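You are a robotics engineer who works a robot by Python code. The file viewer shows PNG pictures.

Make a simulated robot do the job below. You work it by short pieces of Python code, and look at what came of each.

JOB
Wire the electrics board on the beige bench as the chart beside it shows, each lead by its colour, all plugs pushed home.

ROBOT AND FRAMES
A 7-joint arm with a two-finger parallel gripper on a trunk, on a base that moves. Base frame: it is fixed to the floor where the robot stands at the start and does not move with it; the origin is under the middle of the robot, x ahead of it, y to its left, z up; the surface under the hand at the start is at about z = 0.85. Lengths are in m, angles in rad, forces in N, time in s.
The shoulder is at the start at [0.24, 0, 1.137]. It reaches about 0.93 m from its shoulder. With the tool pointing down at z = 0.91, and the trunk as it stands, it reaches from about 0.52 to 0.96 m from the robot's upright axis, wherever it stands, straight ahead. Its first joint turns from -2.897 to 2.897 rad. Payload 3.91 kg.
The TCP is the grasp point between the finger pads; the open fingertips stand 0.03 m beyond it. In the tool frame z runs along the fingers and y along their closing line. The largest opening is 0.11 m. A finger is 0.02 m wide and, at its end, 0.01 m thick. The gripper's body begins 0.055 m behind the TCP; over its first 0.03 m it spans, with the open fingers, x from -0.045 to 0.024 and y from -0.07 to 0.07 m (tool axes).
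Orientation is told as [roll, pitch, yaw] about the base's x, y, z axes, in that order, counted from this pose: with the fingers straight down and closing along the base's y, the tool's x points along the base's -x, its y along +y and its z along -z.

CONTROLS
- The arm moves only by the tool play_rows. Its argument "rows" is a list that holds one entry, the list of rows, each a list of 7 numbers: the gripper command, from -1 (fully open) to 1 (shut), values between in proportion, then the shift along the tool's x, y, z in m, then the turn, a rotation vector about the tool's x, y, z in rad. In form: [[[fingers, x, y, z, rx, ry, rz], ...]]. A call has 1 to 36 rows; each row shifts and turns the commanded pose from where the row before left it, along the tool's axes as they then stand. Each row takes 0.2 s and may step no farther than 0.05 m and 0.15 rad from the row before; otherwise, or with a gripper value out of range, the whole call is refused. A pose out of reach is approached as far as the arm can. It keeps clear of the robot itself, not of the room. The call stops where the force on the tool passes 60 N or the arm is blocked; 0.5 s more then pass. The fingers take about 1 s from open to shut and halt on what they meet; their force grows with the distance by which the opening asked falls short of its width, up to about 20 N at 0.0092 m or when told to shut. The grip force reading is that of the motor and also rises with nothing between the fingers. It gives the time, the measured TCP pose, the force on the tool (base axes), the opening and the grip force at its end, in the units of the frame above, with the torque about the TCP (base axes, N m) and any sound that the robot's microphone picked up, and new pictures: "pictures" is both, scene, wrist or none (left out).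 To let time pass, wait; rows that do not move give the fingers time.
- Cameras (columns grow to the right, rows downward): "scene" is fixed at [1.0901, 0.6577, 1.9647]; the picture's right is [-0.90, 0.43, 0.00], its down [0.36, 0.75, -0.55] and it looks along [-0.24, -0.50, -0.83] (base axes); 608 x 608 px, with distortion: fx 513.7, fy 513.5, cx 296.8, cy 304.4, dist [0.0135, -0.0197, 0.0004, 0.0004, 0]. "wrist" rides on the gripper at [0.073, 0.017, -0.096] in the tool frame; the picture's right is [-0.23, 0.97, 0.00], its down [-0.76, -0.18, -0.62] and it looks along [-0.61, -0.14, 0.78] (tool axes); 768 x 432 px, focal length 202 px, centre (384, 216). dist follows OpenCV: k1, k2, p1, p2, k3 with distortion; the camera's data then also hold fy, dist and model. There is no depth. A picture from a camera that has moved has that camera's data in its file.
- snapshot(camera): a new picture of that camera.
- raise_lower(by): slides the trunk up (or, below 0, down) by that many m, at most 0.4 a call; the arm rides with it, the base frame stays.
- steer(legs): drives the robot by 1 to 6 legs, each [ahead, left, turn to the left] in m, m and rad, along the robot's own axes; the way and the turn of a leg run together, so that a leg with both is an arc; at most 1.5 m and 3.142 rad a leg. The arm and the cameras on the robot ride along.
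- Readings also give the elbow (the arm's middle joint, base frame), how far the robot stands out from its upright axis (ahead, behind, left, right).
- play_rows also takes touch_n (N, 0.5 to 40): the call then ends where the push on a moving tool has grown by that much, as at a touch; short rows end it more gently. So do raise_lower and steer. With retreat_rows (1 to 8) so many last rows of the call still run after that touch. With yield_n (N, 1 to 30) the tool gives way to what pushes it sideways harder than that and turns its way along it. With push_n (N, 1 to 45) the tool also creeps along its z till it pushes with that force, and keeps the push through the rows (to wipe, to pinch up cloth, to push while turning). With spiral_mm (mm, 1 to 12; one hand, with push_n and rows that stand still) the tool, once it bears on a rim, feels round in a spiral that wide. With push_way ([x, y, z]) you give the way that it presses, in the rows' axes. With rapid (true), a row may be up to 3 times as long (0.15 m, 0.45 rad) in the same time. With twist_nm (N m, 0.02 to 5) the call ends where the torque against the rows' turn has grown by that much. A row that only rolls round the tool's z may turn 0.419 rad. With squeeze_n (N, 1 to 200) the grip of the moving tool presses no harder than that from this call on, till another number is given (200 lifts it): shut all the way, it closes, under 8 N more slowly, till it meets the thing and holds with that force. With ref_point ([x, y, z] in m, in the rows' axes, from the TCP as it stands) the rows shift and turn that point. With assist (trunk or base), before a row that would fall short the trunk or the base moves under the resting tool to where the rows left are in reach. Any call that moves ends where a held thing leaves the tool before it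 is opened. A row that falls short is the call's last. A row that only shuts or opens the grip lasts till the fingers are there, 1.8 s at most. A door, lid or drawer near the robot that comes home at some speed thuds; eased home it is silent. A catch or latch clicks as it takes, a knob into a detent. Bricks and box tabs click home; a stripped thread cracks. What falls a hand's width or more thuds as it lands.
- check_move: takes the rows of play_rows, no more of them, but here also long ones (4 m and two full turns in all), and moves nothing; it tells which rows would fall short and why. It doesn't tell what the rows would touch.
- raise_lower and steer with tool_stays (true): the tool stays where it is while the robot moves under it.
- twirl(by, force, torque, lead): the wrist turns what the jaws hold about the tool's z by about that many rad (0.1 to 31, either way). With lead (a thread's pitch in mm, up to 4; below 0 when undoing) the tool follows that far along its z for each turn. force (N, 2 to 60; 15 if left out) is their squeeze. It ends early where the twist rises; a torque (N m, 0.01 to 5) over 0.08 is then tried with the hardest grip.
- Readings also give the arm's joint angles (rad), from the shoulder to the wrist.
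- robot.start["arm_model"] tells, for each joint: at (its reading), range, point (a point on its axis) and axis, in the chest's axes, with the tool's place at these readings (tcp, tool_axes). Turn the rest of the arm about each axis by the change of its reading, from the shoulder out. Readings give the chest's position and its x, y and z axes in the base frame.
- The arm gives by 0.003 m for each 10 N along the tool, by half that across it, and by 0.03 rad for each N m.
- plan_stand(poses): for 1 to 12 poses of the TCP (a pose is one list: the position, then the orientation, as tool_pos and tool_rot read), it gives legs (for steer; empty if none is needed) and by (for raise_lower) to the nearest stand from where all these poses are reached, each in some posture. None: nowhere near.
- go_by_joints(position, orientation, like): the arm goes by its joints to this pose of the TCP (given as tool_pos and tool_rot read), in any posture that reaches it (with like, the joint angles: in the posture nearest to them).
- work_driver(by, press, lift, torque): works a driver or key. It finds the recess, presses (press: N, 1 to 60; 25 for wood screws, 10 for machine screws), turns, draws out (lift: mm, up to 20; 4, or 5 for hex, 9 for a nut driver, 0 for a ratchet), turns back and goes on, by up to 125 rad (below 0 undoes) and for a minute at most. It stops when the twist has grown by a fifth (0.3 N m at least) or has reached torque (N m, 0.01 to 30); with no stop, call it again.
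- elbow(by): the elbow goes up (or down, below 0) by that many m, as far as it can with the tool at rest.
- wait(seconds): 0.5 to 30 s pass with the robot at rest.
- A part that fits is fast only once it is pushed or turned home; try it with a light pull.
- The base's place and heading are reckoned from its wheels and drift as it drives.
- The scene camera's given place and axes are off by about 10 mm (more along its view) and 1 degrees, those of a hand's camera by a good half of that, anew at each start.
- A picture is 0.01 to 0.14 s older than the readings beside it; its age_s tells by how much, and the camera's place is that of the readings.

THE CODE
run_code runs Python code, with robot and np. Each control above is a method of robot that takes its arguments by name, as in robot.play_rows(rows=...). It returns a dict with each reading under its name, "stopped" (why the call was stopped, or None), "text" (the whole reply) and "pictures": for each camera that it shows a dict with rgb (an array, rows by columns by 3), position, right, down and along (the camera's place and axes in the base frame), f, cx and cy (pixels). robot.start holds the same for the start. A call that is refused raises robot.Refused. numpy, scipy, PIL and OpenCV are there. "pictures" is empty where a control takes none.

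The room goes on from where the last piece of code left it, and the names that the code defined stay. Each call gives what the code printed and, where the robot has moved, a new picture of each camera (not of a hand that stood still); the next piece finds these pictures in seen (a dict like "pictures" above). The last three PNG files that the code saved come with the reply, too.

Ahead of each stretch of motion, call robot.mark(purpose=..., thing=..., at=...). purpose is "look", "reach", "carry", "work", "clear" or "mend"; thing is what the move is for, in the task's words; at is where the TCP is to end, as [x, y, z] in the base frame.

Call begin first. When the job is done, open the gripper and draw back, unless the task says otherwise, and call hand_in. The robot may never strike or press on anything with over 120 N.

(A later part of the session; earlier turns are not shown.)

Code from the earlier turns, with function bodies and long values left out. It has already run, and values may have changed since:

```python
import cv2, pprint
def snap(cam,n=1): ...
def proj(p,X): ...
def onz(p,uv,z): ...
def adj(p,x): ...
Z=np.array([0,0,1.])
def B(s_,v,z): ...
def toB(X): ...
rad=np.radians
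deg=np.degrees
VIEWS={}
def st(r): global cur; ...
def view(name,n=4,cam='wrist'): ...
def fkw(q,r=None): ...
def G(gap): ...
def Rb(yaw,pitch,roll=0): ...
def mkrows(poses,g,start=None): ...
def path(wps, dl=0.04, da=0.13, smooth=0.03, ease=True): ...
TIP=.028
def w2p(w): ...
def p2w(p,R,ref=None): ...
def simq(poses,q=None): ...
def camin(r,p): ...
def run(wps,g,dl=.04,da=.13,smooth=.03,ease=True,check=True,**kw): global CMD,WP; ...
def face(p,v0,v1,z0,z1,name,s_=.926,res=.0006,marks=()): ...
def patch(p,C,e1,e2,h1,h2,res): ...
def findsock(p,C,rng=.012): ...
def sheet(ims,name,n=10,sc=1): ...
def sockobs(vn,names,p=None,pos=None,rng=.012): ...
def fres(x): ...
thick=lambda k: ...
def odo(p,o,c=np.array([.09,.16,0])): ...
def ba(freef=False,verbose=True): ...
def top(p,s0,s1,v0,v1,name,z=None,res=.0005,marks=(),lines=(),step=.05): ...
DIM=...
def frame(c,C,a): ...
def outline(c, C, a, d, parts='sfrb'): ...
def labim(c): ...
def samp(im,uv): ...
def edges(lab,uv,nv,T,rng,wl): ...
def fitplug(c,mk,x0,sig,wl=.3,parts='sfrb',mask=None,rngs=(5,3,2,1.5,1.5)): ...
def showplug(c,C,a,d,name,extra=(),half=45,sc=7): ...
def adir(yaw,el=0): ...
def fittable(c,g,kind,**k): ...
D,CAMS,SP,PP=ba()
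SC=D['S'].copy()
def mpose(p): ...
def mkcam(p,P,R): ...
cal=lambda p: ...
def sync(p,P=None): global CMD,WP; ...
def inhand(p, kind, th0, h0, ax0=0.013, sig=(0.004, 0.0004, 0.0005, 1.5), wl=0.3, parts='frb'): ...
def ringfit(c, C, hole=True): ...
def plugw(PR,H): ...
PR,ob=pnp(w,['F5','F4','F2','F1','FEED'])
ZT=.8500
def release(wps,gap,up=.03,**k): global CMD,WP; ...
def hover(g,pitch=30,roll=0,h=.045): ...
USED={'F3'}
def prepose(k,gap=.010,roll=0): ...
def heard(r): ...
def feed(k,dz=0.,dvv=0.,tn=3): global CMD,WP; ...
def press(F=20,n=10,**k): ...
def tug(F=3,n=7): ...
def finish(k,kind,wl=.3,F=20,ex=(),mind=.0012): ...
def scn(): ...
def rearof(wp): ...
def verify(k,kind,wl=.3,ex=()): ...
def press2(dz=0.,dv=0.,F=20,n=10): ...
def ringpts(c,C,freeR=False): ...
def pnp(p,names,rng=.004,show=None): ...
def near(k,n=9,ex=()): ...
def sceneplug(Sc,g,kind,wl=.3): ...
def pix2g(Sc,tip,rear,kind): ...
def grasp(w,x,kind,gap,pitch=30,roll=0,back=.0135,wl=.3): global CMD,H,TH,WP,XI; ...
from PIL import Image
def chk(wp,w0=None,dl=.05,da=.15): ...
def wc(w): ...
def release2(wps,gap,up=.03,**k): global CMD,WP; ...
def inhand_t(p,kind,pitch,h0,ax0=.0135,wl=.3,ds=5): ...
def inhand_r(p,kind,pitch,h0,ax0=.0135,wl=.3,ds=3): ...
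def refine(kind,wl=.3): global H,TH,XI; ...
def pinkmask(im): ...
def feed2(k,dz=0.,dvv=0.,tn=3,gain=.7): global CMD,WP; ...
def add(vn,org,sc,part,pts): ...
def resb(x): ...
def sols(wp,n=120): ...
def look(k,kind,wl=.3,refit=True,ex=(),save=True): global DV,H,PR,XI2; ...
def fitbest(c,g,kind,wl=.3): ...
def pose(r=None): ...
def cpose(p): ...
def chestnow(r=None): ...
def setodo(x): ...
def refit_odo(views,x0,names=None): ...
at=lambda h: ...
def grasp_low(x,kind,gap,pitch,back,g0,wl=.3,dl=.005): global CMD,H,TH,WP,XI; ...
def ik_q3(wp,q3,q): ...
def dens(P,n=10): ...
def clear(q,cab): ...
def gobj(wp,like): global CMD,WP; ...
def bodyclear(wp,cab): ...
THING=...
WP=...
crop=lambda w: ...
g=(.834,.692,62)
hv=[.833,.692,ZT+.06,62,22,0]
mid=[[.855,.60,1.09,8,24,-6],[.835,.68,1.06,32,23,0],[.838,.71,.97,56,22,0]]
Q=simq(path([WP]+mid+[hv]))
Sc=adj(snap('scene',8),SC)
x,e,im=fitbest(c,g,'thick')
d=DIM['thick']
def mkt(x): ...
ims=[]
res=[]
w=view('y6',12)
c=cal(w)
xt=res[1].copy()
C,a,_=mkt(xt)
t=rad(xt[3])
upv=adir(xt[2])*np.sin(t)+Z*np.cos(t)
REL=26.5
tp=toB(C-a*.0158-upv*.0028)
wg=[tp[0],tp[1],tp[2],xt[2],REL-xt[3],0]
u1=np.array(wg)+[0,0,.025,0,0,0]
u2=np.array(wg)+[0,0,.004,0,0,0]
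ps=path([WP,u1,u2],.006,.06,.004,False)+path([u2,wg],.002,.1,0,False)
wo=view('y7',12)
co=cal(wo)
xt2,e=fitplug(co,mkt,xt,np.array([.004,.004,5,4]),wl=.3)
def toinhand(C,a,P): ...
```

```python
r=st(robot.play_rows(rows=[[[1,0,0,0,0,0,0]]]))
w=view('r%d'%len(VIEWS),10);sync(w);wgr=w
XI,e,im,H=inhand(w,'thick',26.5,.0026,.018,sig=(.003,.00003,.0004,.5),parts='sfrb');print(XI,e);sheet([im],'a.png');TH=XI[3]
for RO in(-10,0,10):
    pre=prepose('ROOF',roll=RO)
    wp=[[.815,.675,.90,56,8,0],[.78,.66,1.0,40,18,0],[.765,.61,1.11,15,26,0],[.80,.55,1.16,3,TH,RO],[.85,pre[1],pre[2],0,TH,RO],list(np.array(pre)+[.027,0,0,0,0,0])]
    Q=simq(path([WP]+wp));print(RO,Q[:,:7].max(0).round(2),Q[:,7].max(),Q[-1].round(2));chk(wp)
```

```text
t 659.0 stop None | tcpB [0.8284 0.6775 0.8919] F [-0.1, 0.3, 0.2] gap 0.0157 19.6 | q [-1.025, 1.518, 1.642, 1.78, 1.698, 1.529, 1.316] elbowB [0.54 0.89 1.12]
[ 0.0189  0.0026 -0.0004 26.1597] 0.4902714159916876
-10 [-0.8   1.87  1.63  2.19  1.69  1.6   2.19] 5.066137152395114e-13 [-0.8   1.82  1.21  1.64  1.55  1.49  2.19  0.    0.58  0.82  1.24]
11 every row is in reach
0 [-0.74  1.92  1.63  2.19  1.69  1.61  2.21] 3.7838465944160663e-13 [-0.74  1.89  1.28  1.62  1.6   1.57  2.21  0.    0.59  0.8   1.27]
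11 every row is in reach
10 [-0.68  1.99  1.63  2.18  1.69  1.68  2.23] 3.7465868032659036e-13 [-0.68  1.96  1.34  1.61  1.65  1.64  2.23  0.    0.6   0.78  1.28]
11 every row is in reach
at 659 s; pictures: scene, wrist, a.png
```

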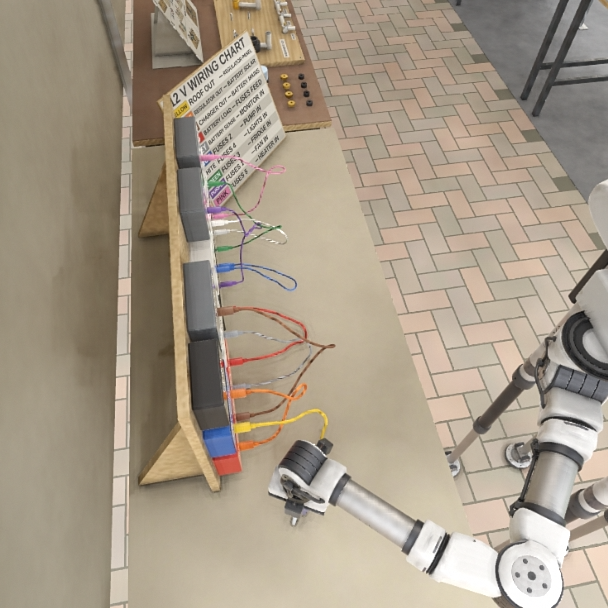

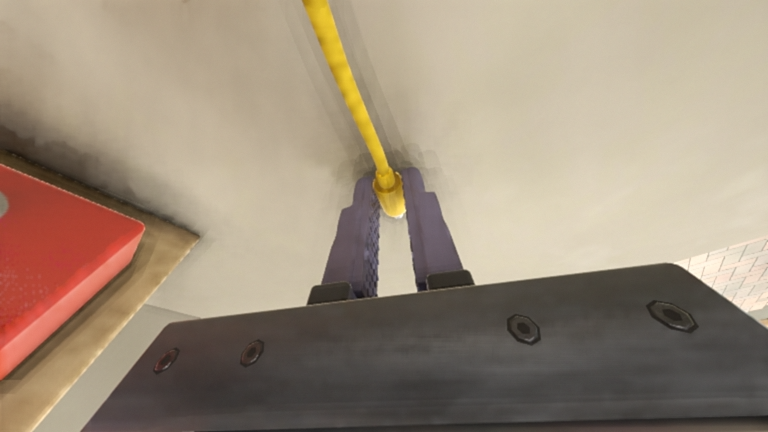

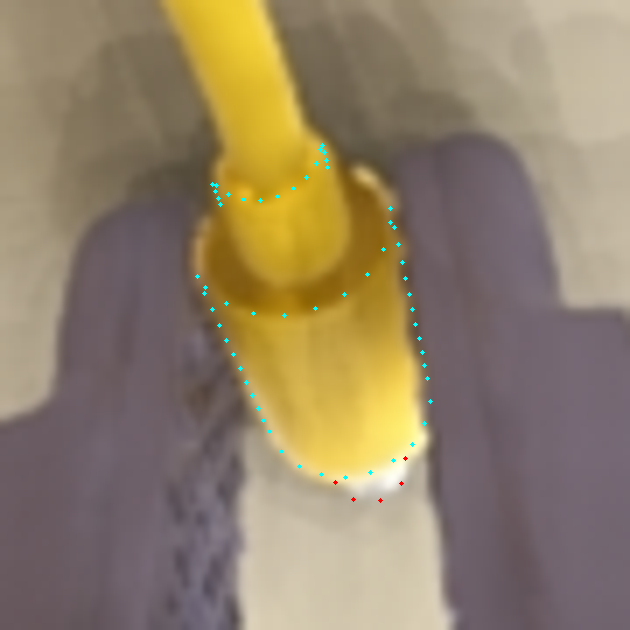

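```python
RO=0
pre=prepose('ROOF',roll=RO)
wp=[[.82,.68,.90,58,8,0],[.80,.685,1.0,45,16,0],[.785,.64,1.11,20,25,0],[.805,.555,1.16,3,TH,RO],[.85,pre[1],pre[2],0,TH,RO]]
robot.mark(purpose='carry',thing=THING,at=list(w2p(pre)[0]))
r=run(wp,1,dl=.022,da=.1,smooth=.02)
w=look('ROOF','thick',ex=('SENSE',),refit=False)
w8=view('y8',12)
im=np.hstack([crop(wgr),crop(w8)]);im[::50]=(0,0,0)
Image.fromarray(im).save('b.png')
```

```text
t 660.9 stop stopped in row 8: the held thing left the tool; the commanded pose is now the measured one | tcpB [0.8047 0.6847 1.0005] F [-0.2, 0.4, 0.6] gap 0.0 13.6 | q [-1.105, 1.709, 1.499, 1.97, 1.656, 1.616, 1.426] elbowB [0.51 0.9  1.19]
t: 660.9
tool_pos: [0.9584, 0.4448, 1.0005]
tool_rot: [-0.001, -0.243, 0.574]
contact_force: [-0.2, 0.4, 0.6]
torque: [-0.01, -0.03, -0.03]
finger_gap: 0.0
gripper_force: 13.6
joint angles: [-1.105, 1.709, 1.499, 1.97, 1.656, 1.616, 1.426]
elbow: [0.7364, 0.733, 1.1943]
joints allow a turn about the tool's z of: [1.571, -4.538]
trunk travel left (down, up): [-0.653, 0.029]
robot x, y, heading: [0.2369, 0.5577, -0.276]
stands out: [0.771, 0.34, 0.372, 0.34]
chest position: [0.3738, 0.5207, 1.1381]
chest axes: [[0.9622, -0.2723, -0.0001], [0.2723, 0.9622, 0.0], [0.0001, 0.0, 1.0]]
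stopped in row 8: the held thing left the tool; the commanded pose is now the measured one
pnp d mm [-0.8 -0.4 -0.5] mrad [-0.   0.3 -0.3] {'SOLAR': (42, 0.1), 'MAINS': (35, 0.1)}
inhand change [ 0.8 -0.   2.6 -0.4] 0.23 | tip-socket mm [-100.7  180.  -195.9] shoulder [-111.1  168.3 -192.5] axis [ 0.6493  0.7299 -0.2135]
at 661 s; pictures: scene, wrist, a.png, b.png
```

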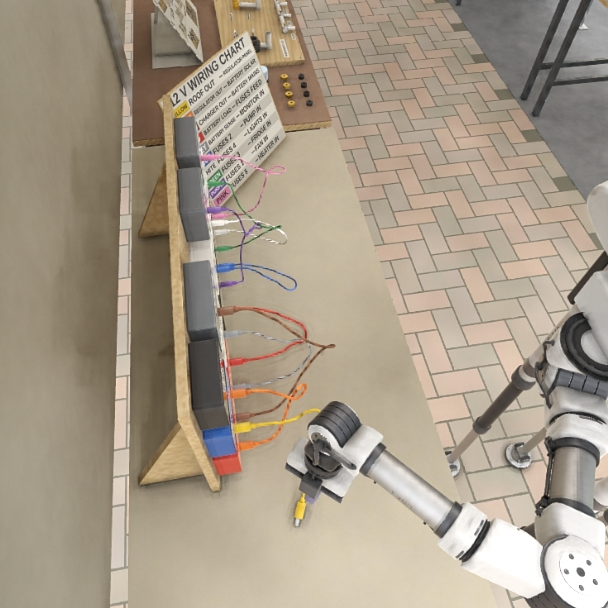

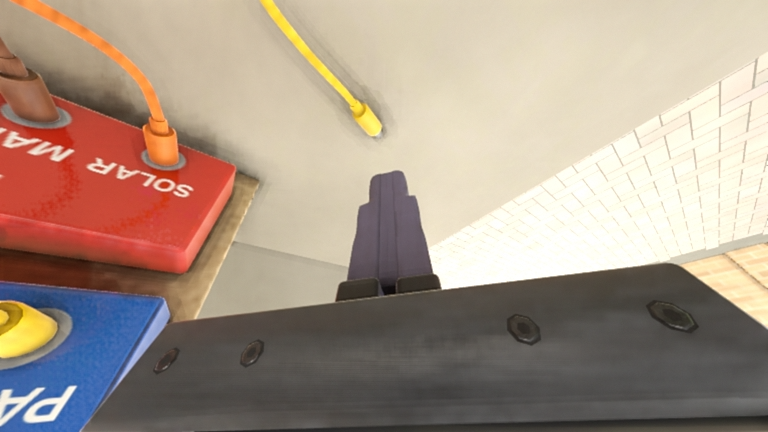

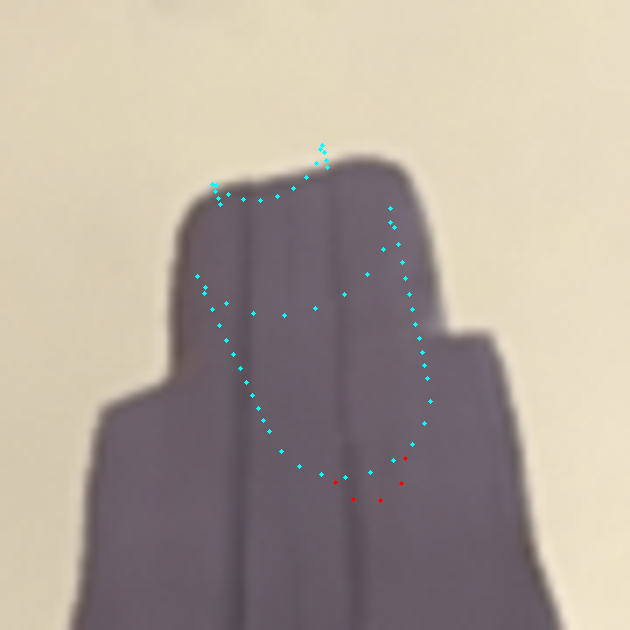

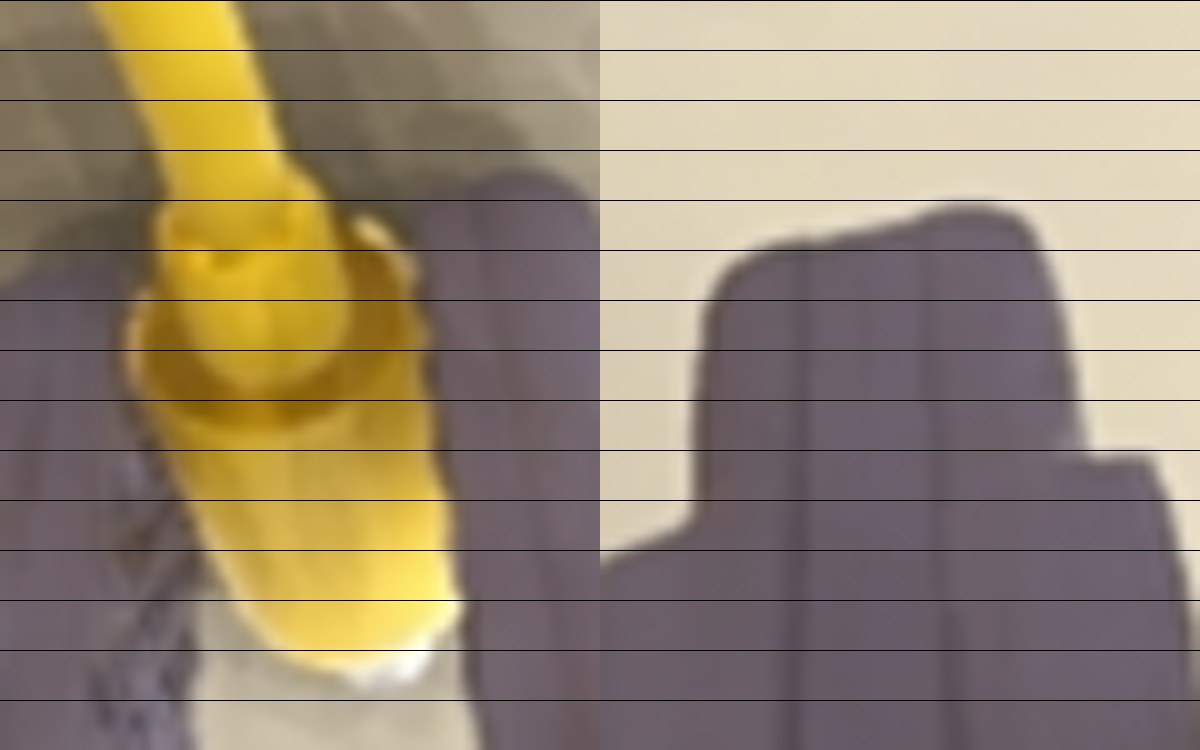

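```python
w=view('y9',12);c=cal(w);CMD=pose();WP=p2w(*CMD,np.array(wg));print(WP)
print(toB(onz(c,(376,131),ZT+.01)),toB(onz(c,(360,110),ZT+.02)))
Sc=adj(snap('scene',8),SC)
top(Sc,0.62,.98,0.44,0.84,'b.png',res=0.0005,step=.02,z=ZT+.008)
p0=toB(onz(c,(374,129),ZT+.011))
ims=[];res=[]
for t0,y0 in((15,68),(22,68),(22,74)):
    x_,e=fitplug(c,mkt,np.array([p0[0],p0[1],y0,t0]),np.array([.006,.006,8,6]),wl=.3);print(t0,x_,e);res.append(x_);ims.append(showplug(c,*mkt(x_),None))
sheet(ims[:3],'a.png')
```

```text
[ 0.8061  0.6843  0.9733 48.372  13.9229 -0.0556]
[0.8323 0.6963 0.86  ] [0.8191 0.6691 0.87  ]
15 [ 0.8308  0.6923 64.5527 23.401 ] 0.21651563783333883
22 [ 0.8308  0.6923 64.5637 23.4519] 0.21834046246316668
22 [ 0.8308  0.6923 64.5809 23.4381] 0.22664603221885404
at 661 s; pictures: b.png, a.png
```

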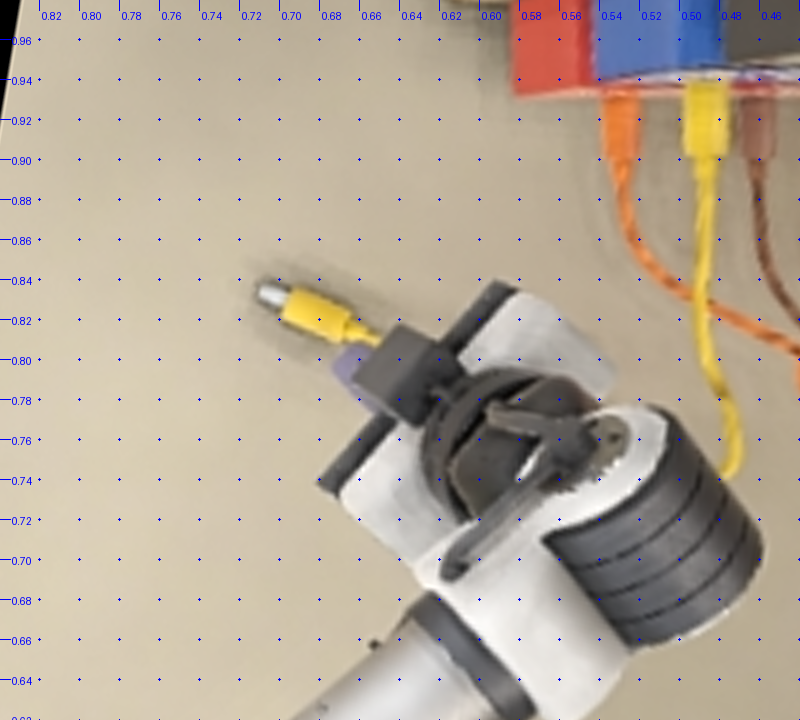

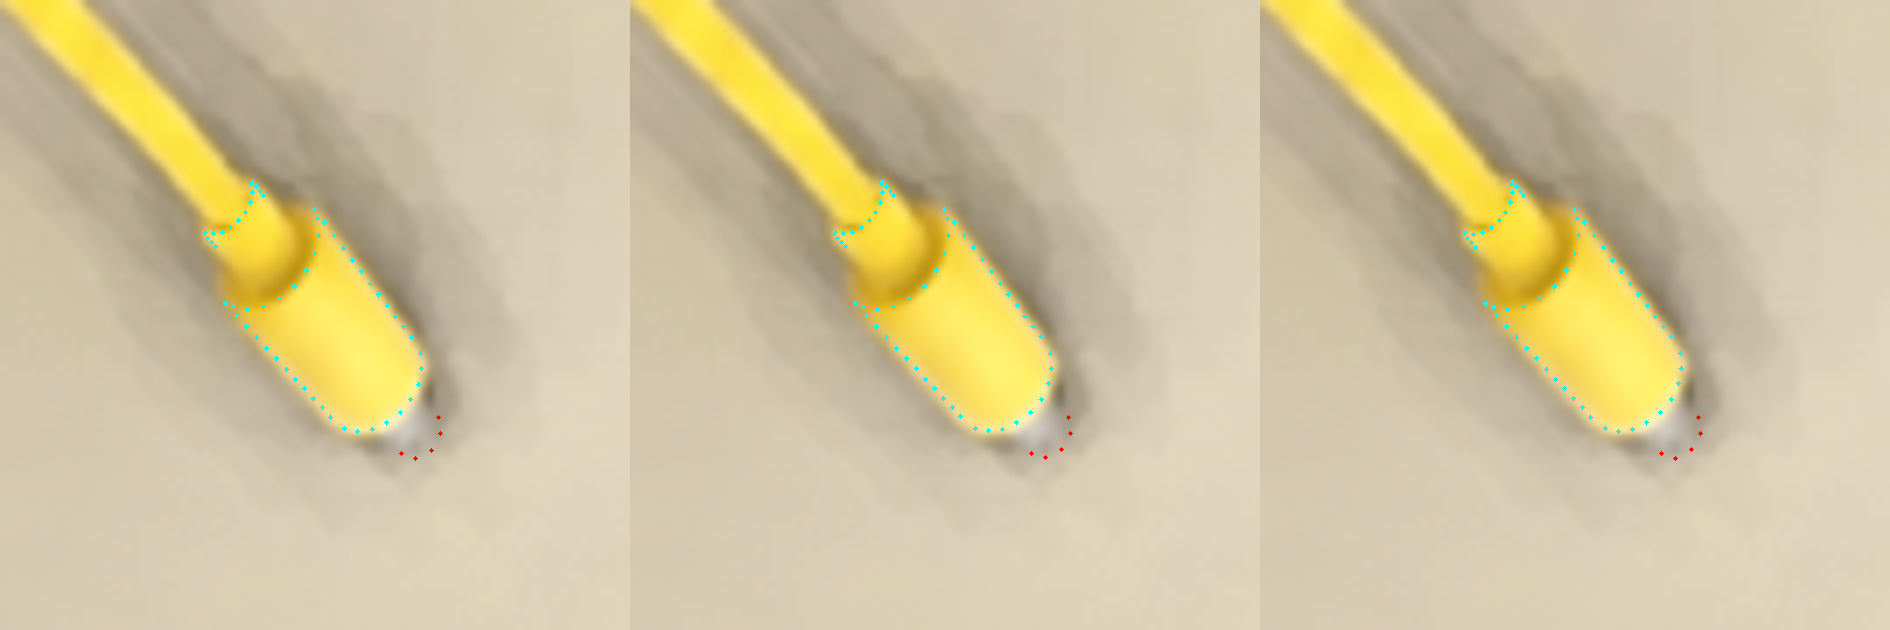

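```python
xt=res[1].copy();C,a,_=mkt(xt);t=rad(xt[3]);upv=adir(xt[2])*np.sin(t)+Z*np.cos(t)
REL=27;tp=toB(C-a*.0125-upv*.0088);wg=[tp[0],tp[1],tp[2],xt[2],REL-xt[3],0];print(np.round(wg,4))
robot.mark(purpose='mend',thing=THING,at=list(w2p(wg)[0]))
u1=np.array(wg)+[0,0,.04,0,0,0];u2=np.array(wg)+[0,0,.004,0,0,0]
ps=path([WP,u1],.014,.07,0,False)+path([u1,u2],.006,.06,0,False)+path([u2,wg],.002,.1,0,False)
r=st(robot.play_rows(rows=[mkrows(ps,G(.028))],touch_n=2.5))
wo=view('y10',12);co=cal(wo);sync(wo);print(WP)
xt2,e=fitplug(co,mkt,xt,np.array([.004,.004,5,4]),wl=.3);print(xt2,e)
print(toinhand(*mkt(xt2)[:2],mpose(wo)),toinhand(*mkt(xt)[:2],mpose(wo)))
sheet([showplug(co,*mkt(xt2),None)],'a.png')
```

```text
[ 0.8243  0.6788  0.8565 64.5637  3.5481  0.    ]
t 666.6 stop None | tcpB [0.8256 0.6829 0.884 ] F [0.7, 0.2, -0.4] gap 0.028 0.0 | q [-1.038, 1.527, 1.656, 1.782, 1.686, 1.513, 1.257] elbowB [0.54 0.89 1.12]
[ 0.8234  0.6787  0.8559 64.664   3.153   0.0099]
[ 0.8295  0.6915 64.0732 23.7484] 0.2934438077960368
(array([ 0.0115,  0.0092, -0.0001, 26.9024]), np.float64(-0.544788298038624)) (array([ 0.0127,  0.0096, -0.0009, 26.6049]), np.float64(-0.09590305720178487))
at 667 s; pictures: scene, wrist, a.png
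```

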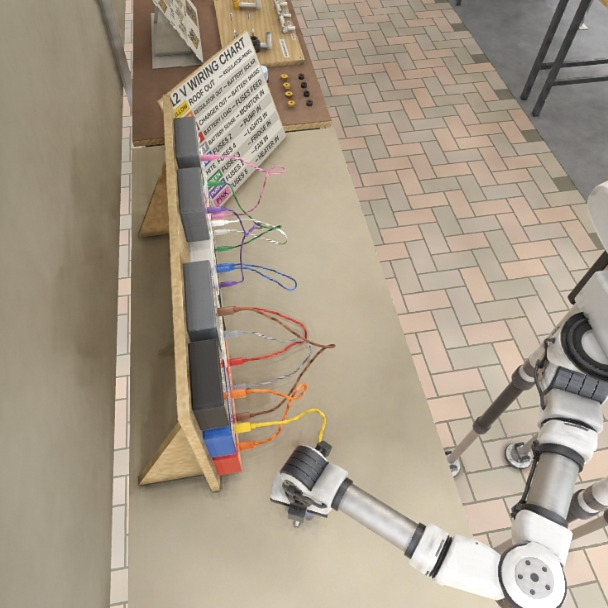

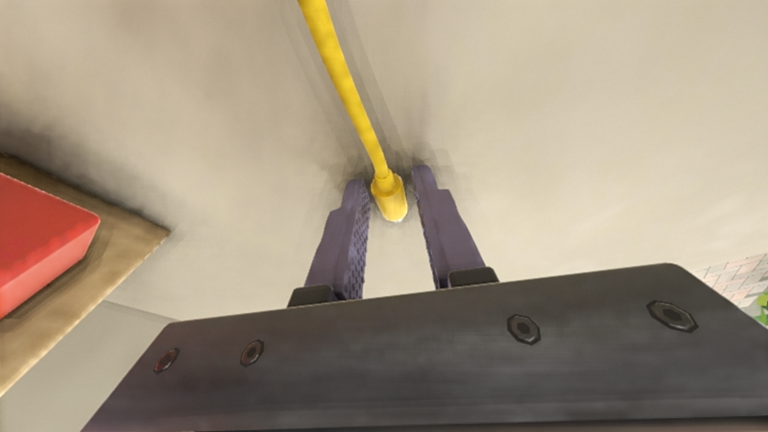

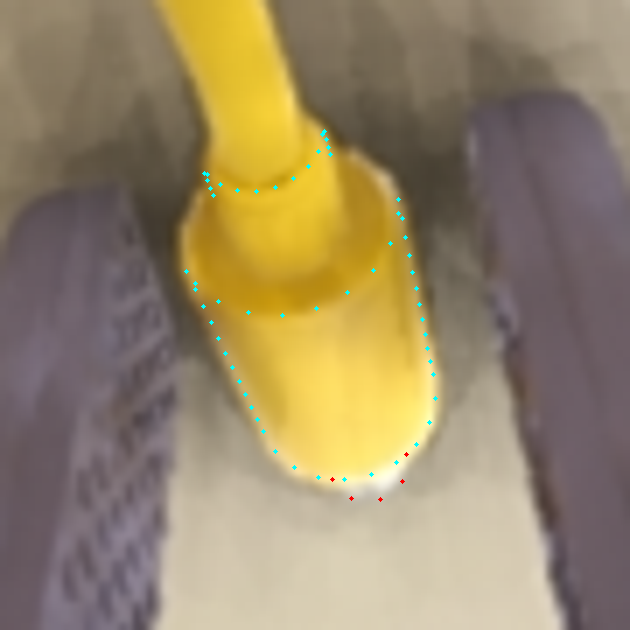

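```python
p,R=pose();dl_=R.T@(-a*.0015)
r=st(robot.play_rows(rows=[[[G(.028)]+[float(v) for v in dl_]+[0,0,0],[1,0,0,0,0,0,0]]]))
w=view('r%d'%len(VIEWS),12);sync(w);wgr=w
X0=toinhand(*mkt(xt2)[:2],mpose(w))[0];print(X0)
XI,e,im,H=inhand(w,'thick',X0[3],X0[1],X0[0],sig=(.003,.00003,.0004,.5),parts='sfrb');print(XI,e);sheet([im],'a.png');TH=XI[3]
```

```text
t 667.5 stop None | tcpB [0.8244 0.6816 0.8864] F [-0.1, 0.2, 1.1] gap 0.0157 19.9 | q [-1.037, 1.529, 1.651, 1.785, 1.684, 1.518, 1.253] elbowB [0.54 0.89 1.12]
[ 0.0132  0.0085 -0.0001 26.9752]
[ 0.0145  0.0085 -0.0005 25.6275] 0.44430282723230263
at 668 s; pictures: scene, wrist, a.png
```

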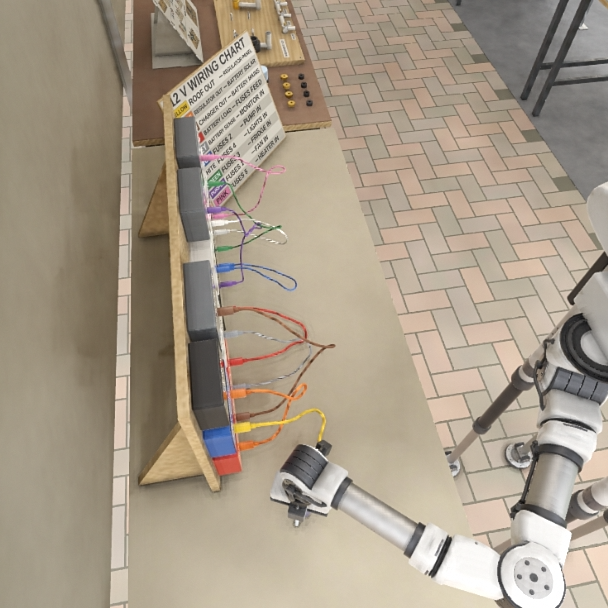

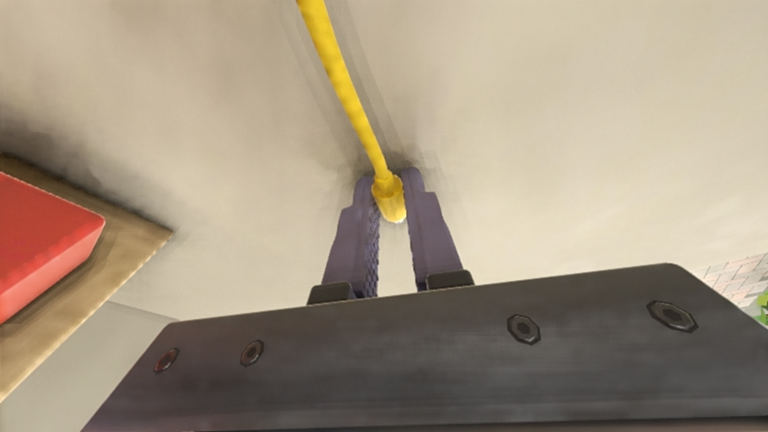

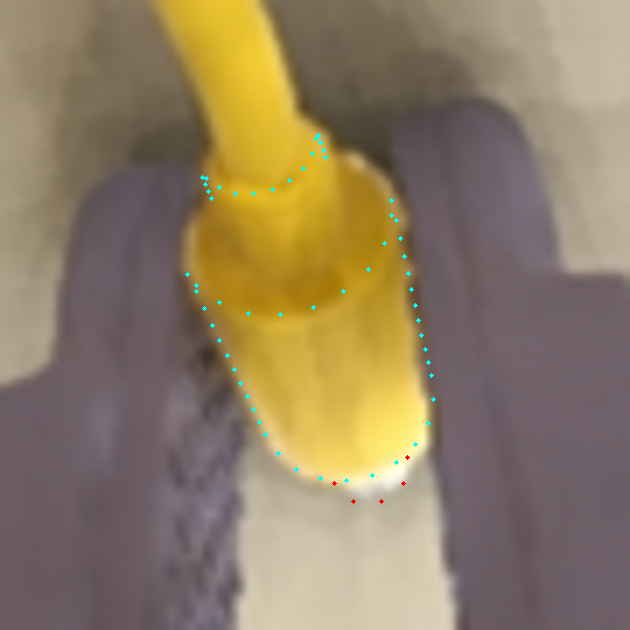

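```python
TH=26.2;RO=0
pre=prepose('ROOF',roll=RO)
wp=[[.825,.69,.91,60,14,0],[.81,.69,1.0,48,27,0],[.80,.64,1.10,25,32,0],[.815,.56,1.15,5,28,RO],[.855,pre[1],pre[2],0,TH,RO]]
robot.mark(purpose='carry',thing=THING,at=list(w2p(pre)[0]))
r=run(wp,1,dl=.016,da=.08,smooth=.02)
if not r['stopped']:
    w=look('ROOF','thick',ex=('SENSE',),refit=False)
    w8=view('y11',12)
    crop=lambda w:cv2.resize(w['rgb'][155:230,360:420],None,fx=10,fy=10,interpolation=cv2.INTER_CUBIC)
    im=np.hstack([crop(wgr),crop(w8)]);im[::50]=(0,0,0)
    Image.fromarray(im).save('b.png')
```

```text
t 673.1 stop None | tcpB [0.8465 0.5363 1.1804] F [0.3, 0.0, -0.7] gap 0.0158 20.1 | q [-0.852, 1.916, 1.225, 1.831, 1.545, 1.571, 2.087] elbowB [0.56 0.83 1.27]
err mm [0.8 0.3 0.1] mrad [-1. -3.  3.]
pnp d mm [0.1 0.4 0.2] mrad [-0.3 -0.2  1.9] {'ROOF': (40, 0.2), 'PANEL': (28, 0.4), 'REGOUT': (19, 0.5), 'CHARGER': (43, 0.3), 'MONITOR': (38, 0.5), 'MAINS': (22, 0.5), 'PUMP': (15, 0.3)}
inhand change [ 0.5 -0.   0.2 -0.6] 0.51 | tip-socket mm [-42.8   0.7   0.5] shoulder [-58.8   0.6   0.3] axis [0.9999 0.0062 0.0134]
at 673 s; pictures: scene, wrist, a.png, b.png
```

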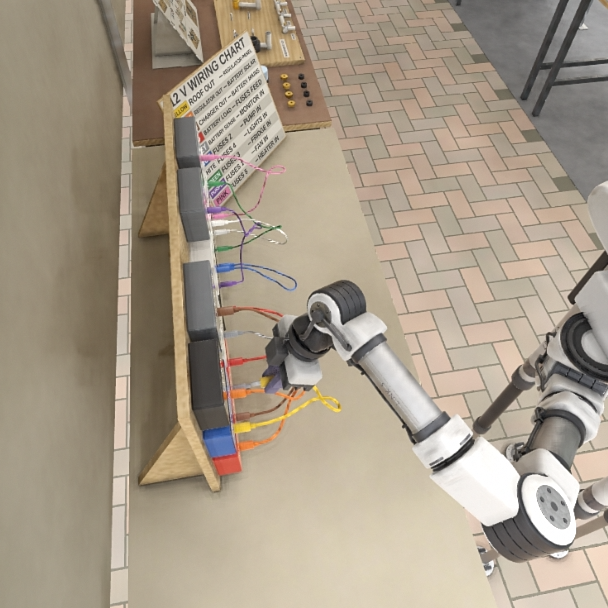

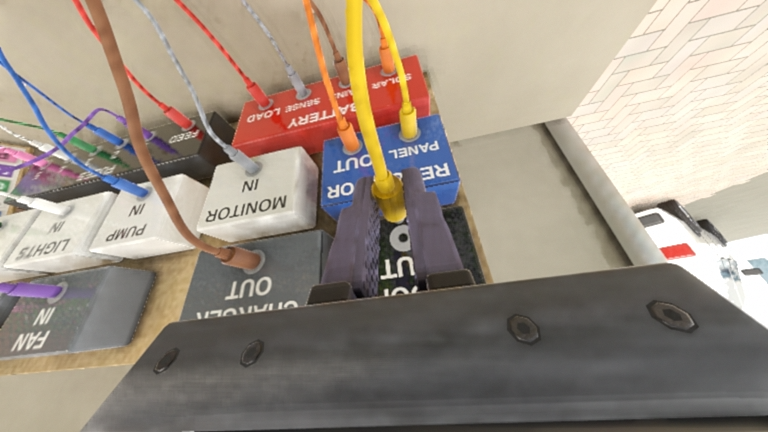

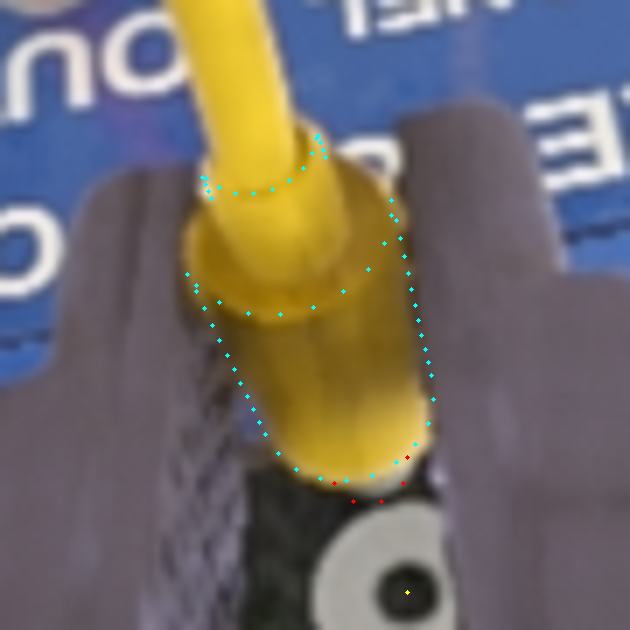

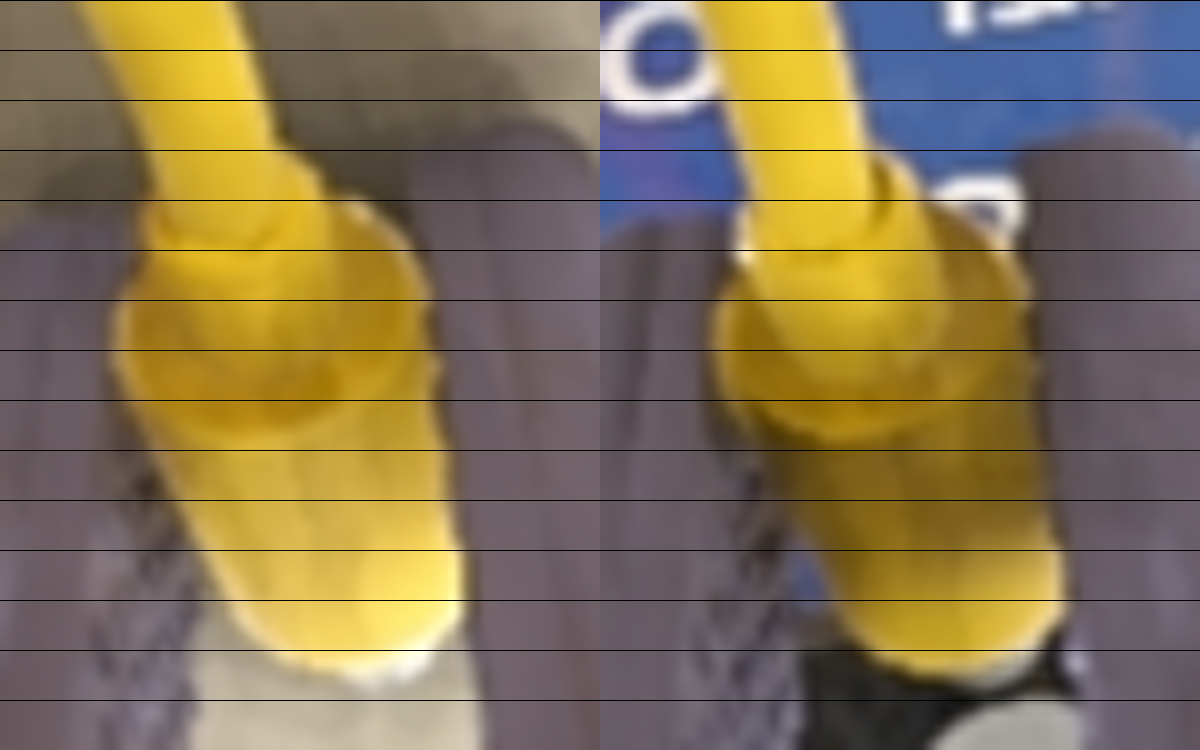

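```python
XI,e,im,H=inhand(w8,'thick',26.5,XI[1],XI[0],sig=(.003,.00003,.0004,.02),parts='sfr');print(XI);TH=26.5
pre=prepose('ROOF',roll=RO)
r=run([pre],1,dl=.012,da=.03,smooth=0,touch_n=5)
w=look('ROOF','thick',ex=('SENSE',),refit=False)
```

```text
[ 0.0157  0.0085 -0.0003 26.5003]
t 674.8 stop None | tcpB [0.8769 0.5348 1.1802] F [0.4, 0.7, -0.6] gap 0.0158 20.4 | q [-0.796, 1.911, 1.265, 1.724, 1.569, 1.553, 2.155] elbowB [0.58 0.82 1.27]
err mm [-1.6 -1.1 -0.4] mrad [-1.  1. -5.]
pnp d mm [1.  1.1 0.1] mrad [-0.8 -0.3  1.1] {'ROOF': (27, 0.2), 'PANEL': (38, 0.2), 'REGOUT': (25, 0.3), 'CHARGER': (47, 0.2), 'MONITOR': (40, 0.4), 'MAINS': (26, 0.4), 'PUMP': (15, 0.2)}
inhand change [-1.2 -0.  -0.1 -2.5] 0.45 | tip-socket mm [-10.1  -0.6  -0.8] shoulder [-26.1  -0.6  -0.8] axis [ 1.     -0.0029 -0.0011]
at 675 s; pictures: scene, wrist, a.png
```

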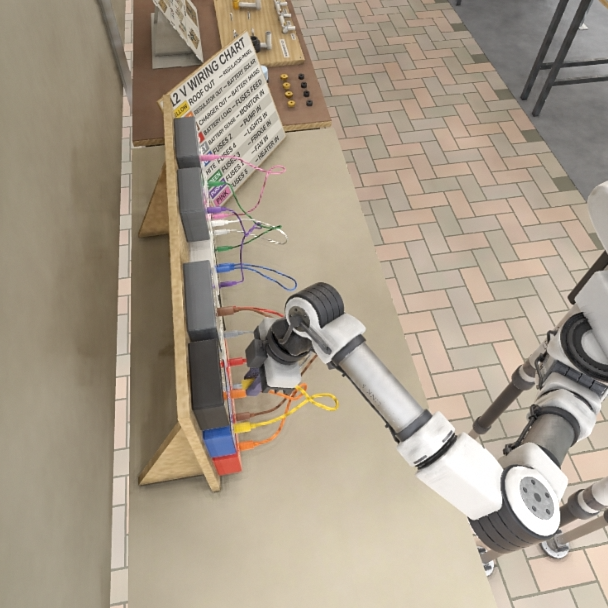

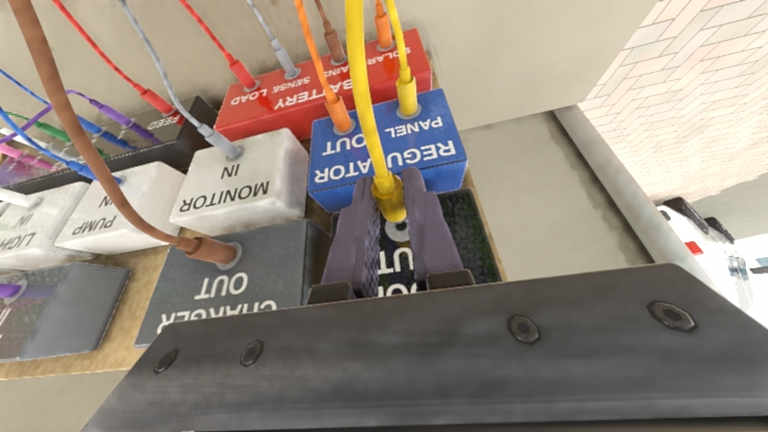

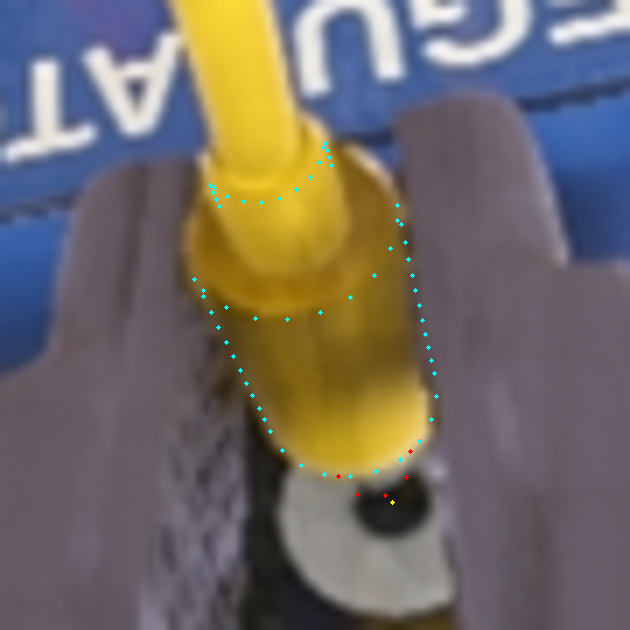

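```python
w8=view('y12',12)
ims=[]
for h_,p_,a_ in((.0085,26.5,.0148),(.010,26.5,.013),(.0115,26.5,.0112)):
    X,e,im,H_=inhand(w8,'thick',p_,h_,a_,sig=(.002,.00003,.0004,.02),parts='sfrb');C,a2,T=plugw(PR,H_);print(X,round(e,2),(toB(T-SP['ROOF'])*1000).round(1));ims.append(im)
sheet(ims,'a.png')
im=np.hstack([crop(wo),crop(wgr),crop(w8)]);im[::50]=(0,0,0)
Image.fromarray(im).save('b.png')
```

```text
[ 0.0128  0.0085 -0.0003 26.4982] 0.56 [-13.   -0.7  -0.8]
[ 0.0107  0.01   -0.0001 26.498 ] 0.55 [-15.1  -0.4   0.7]
[ 0.008   0.0115  0.0002 26.4991] 0.62 [-17.8  -0.1   2.2]
at 675 s; pictures: a.png, b.png
```

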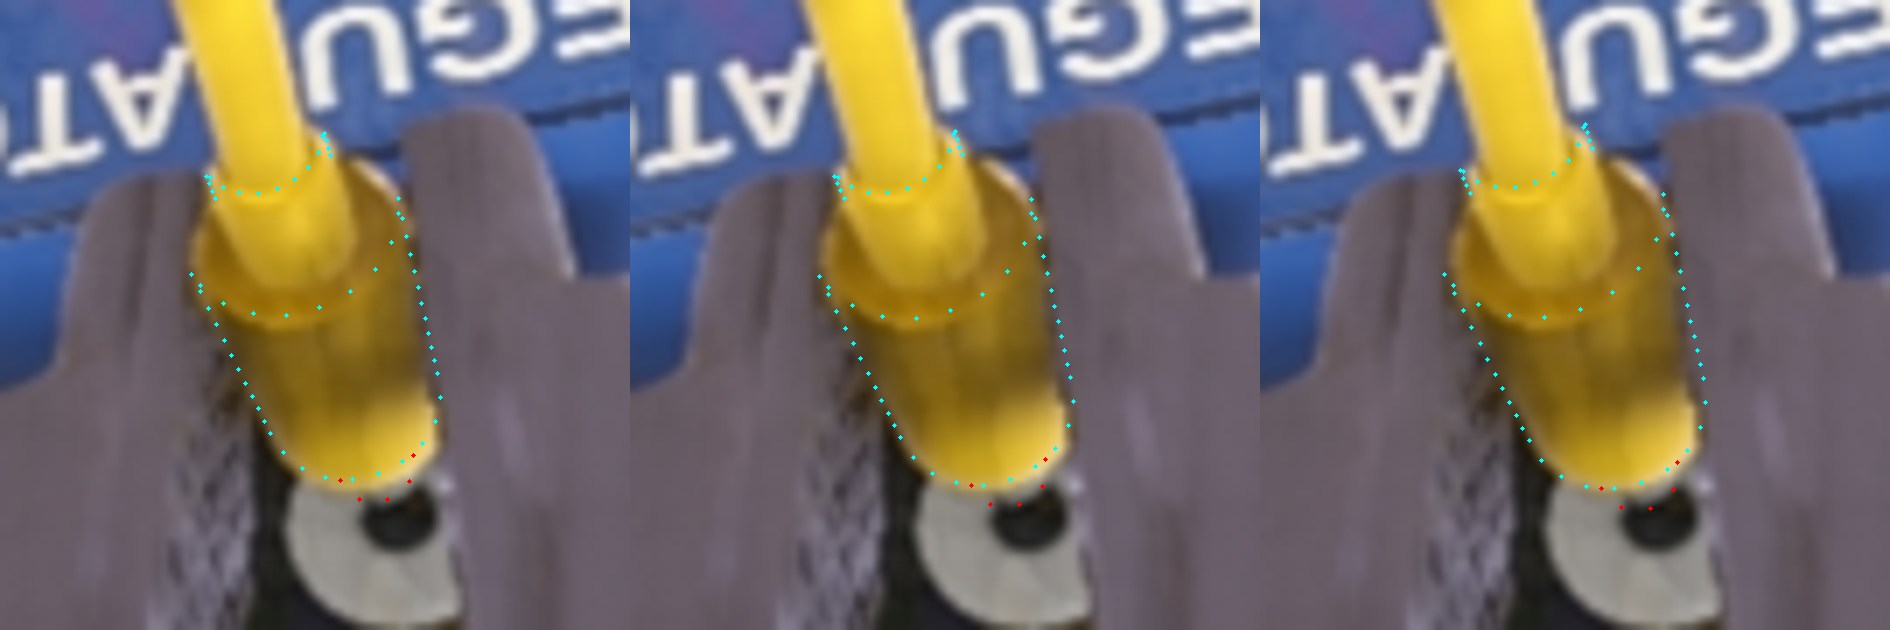

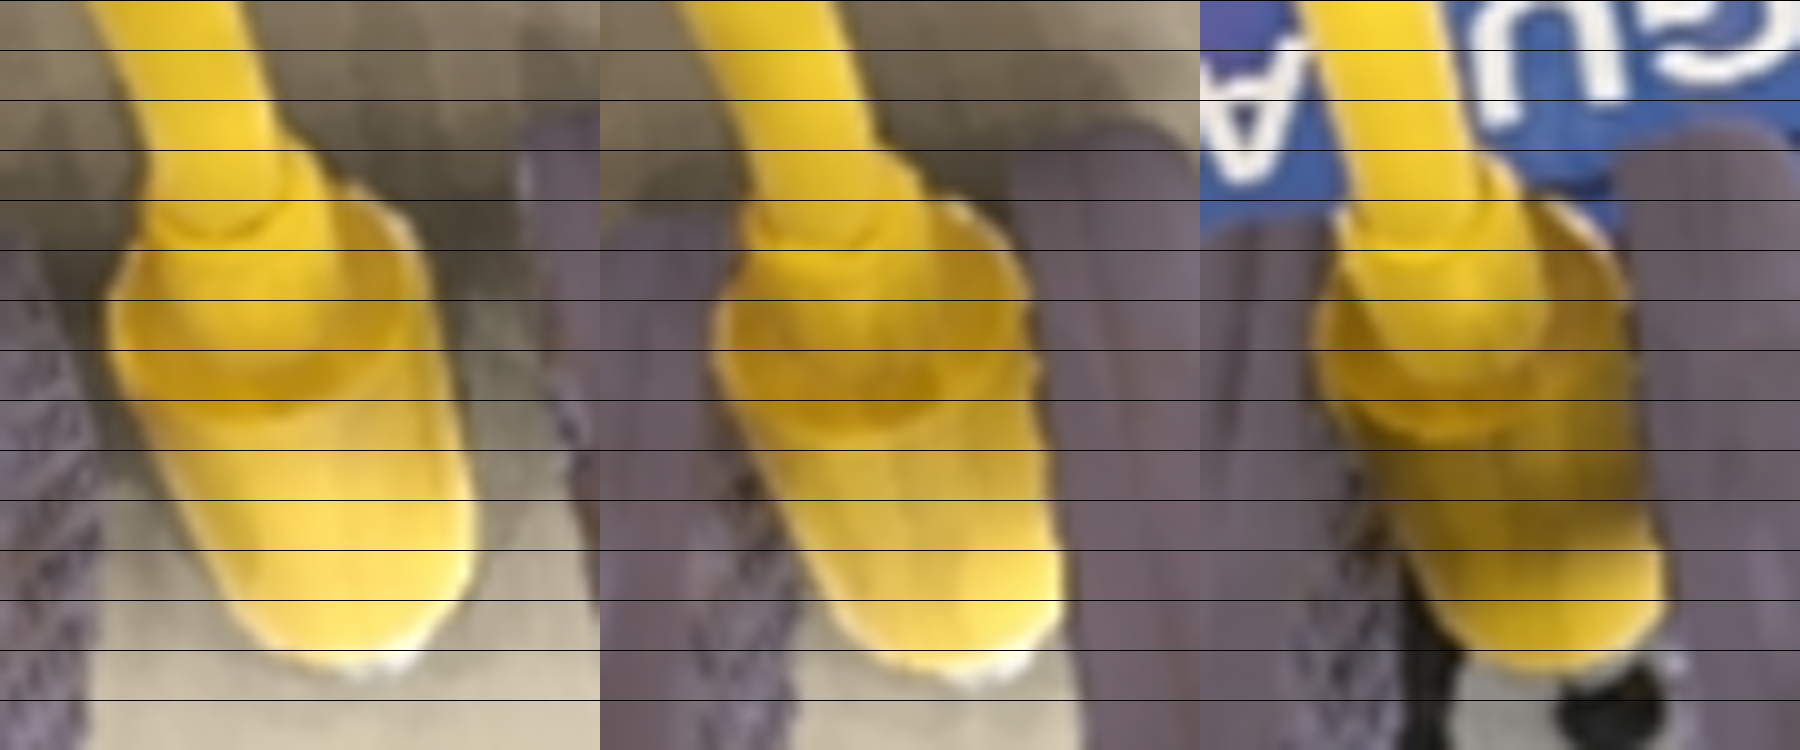

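```python
XI,e,im,H=inhand(w8,'thick',26.5,.0087,.0140,sig=(.00002,.00003,.0003,.02),parts='sfrb');XI2=XI.copy();XI2[3]=WP[4]
C,a2,T=plugw(PR,H);DV=toB(T-SP['ROOF']);print(XI,DV*1000)
r=feed2('ROOF')
print(toB(r['contact_force']))
w=look('ROOF','thick',ex=('SENSE',),refit=False)
```

```text
[ 0.014   0.0087 -0.0004 26.498 ] [-11.8127  -0.7311  -0.5743]
t 678.7 stop stopped in row 17: the force on the tool changed by as much as was asked; the commanded pose now lies on the row's line, as far along as the tool got | tcpB [0.896  0.5355 1.1809] F [0.2, -0.7, 0.5] gap 0.0158 20.1 | q [-0.766, 1.911, 1.285, 1.662, 1.58, 1.545, 2.19] elbowB [0.59 0.81 1.27]
[ 0.3798 -0.6211  0.5   ]
pnp d mm [-0.3  0.2 -0.3] mrad [-1.4  0.4  1.4] {'ROOF': (20, 0.2), 'PANEL': (36, 0.3), 'REGOUT': (29, 0.2), 'CHARGER': (42, 0.3), 'MONITOR': (33, 0.4), 'MAINS': (29, 0.4), 'LOAD': (13, 0.1), 'PUMP': (26, 0.2)}
inhand change [ 0.3 -0.   0.1 -2.1] 0.5 | tip-socket mm [ 5.5 -0.4  0.1] shoulder [-10.5  -0.4   0.1] axis [ 1.     -0.0028 -0.0014]
at 679 s; pictures: scene, wrist, a.png
```

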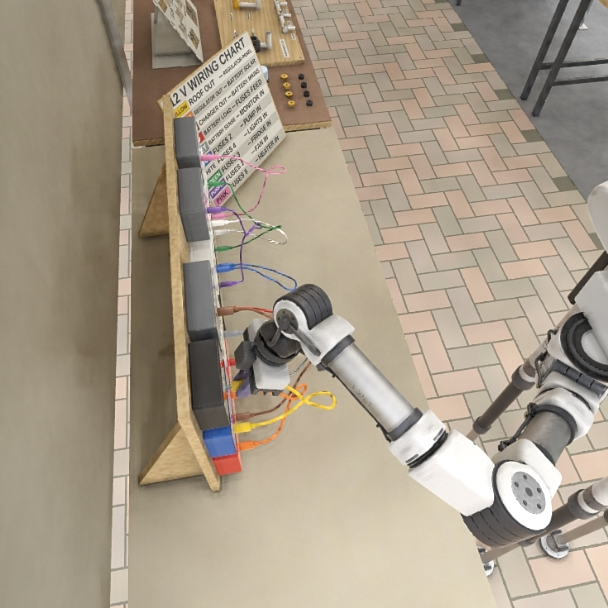

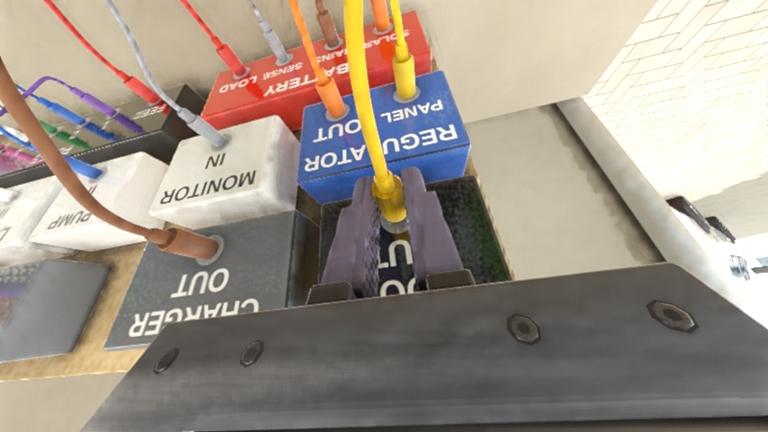

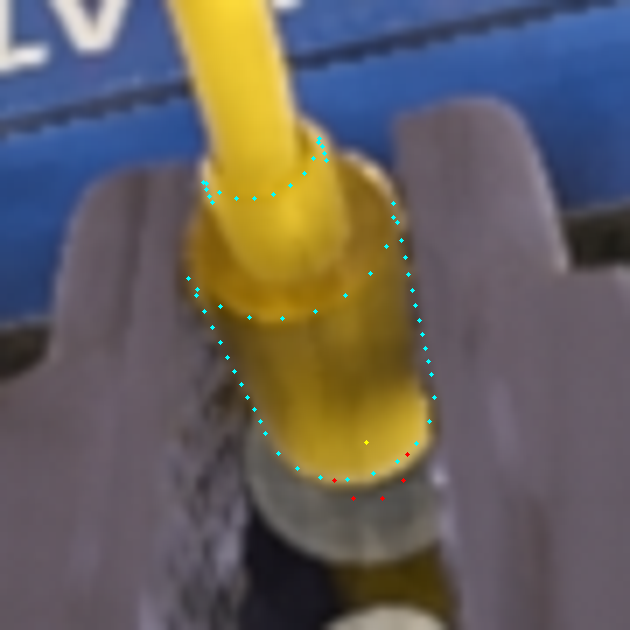

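```python
ok=finish('ROOF','thick',mind=.002,ex=('SENSE',))
print(sorted(USED))
```

```text
pnp d mm [-0.3  0.2 -0.3] mrad [-1.2  0.5  1.1] {'ROOF': (19, 0.3), 'PANEL': (35, 0.3), 'REGOUT': (32, 0.3), 'CHARGER': (40, 0.3), 'MONITOR': (29, 0.2), 'MAINS': (29, 0.4), 'LOAD': (13, 0.2), 'PUMP': (25, 0.3)}
inhand change [ 0.2 -0.   0.1 -2.3] 0.49 | tip-socket mm [ 5.4 -0.3  1.3] shoulder [-10.6  -0.2   0.7] axis [ 0.9992 -0.0031  0.0394]
t 680.8 stop None | tcpB [0.9047 0.5349 1.1825] F [-16.1, 7.2, -3.5] gap 0.0158 19.8 | q [-0.735, 1.909, 1.302, 1.602, 1.576, 1.548, 2.224] elbowB [0.59 0.8  1.27]
  press: F [-17.4   2.6  -3.5] heard snap []
pnp d mm [ 1.5  0.5 -0.6] mrad [-2.3  0.1 -0.2] {'PANEL': (41, 0.3), 'REGOUT': (35, 0.2), 'CHARGER': (51, 0.3), 'MONITOR': (37, 0.3), 'MAINS': (37, 0.4), 'LOAD': (14, 0.2), 'PUMP': (27, 0.3)}
inhand change [ 0.2 -0.   0.2 -1.8] 0.52 | tip-socket mm [16.3 -0.3  0.9] shoulder [ 0.3 -0.3  0.6] axis [ 0.9998 -0.0031  0.0172]
t 682.6 stop None | tcpB [0.9057 0.5352 1.1805] F [4.7, -1.8, 0.2] gap 0.0158 19.4 | q [-0.75, 1.909, 1.295, 1.628, 1.587, 1.534, 2.21] elbowB [0.59 0.8  1.27]
  pull: F [ 5.  -0.5  0.2] heard None
pnp d mm [-0.4  0.7  0.5] mrad [-3.1  2.2  0.6] {'PANEL': (35, 0.3), 'REGOUT': (35, 0.2), 'CHARGER': (42, 0.3), 'MONITOR': (36, 0.4), 'MAINS': (28, 0.4), 'PUMP': (12, 0.4)}
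inhand change [ 0.3  0.   0.2 -1.4] 0.49 | tip-socket mm [15.7 -0.2  0.8] shoulder [-0.3 -0.2  0.4] axis [ 0.9996 -0.0029  0.028 ]
ROOF HOLDS
['CHARGER', 'F1', 'F2', 'F3', 'F4', 'F5', 'FAN', 'FEED', 'FRIDGE', 'HEATER', 'LIGHTS', 'LOAD', 'MAINS', 'MONITOR', 'PANEL', 'PUMP', 'REGOUT', 'ROOF', 'SENSE', 'SOLAR']
at 683 s; pictures: scene, wrist, a.png
```

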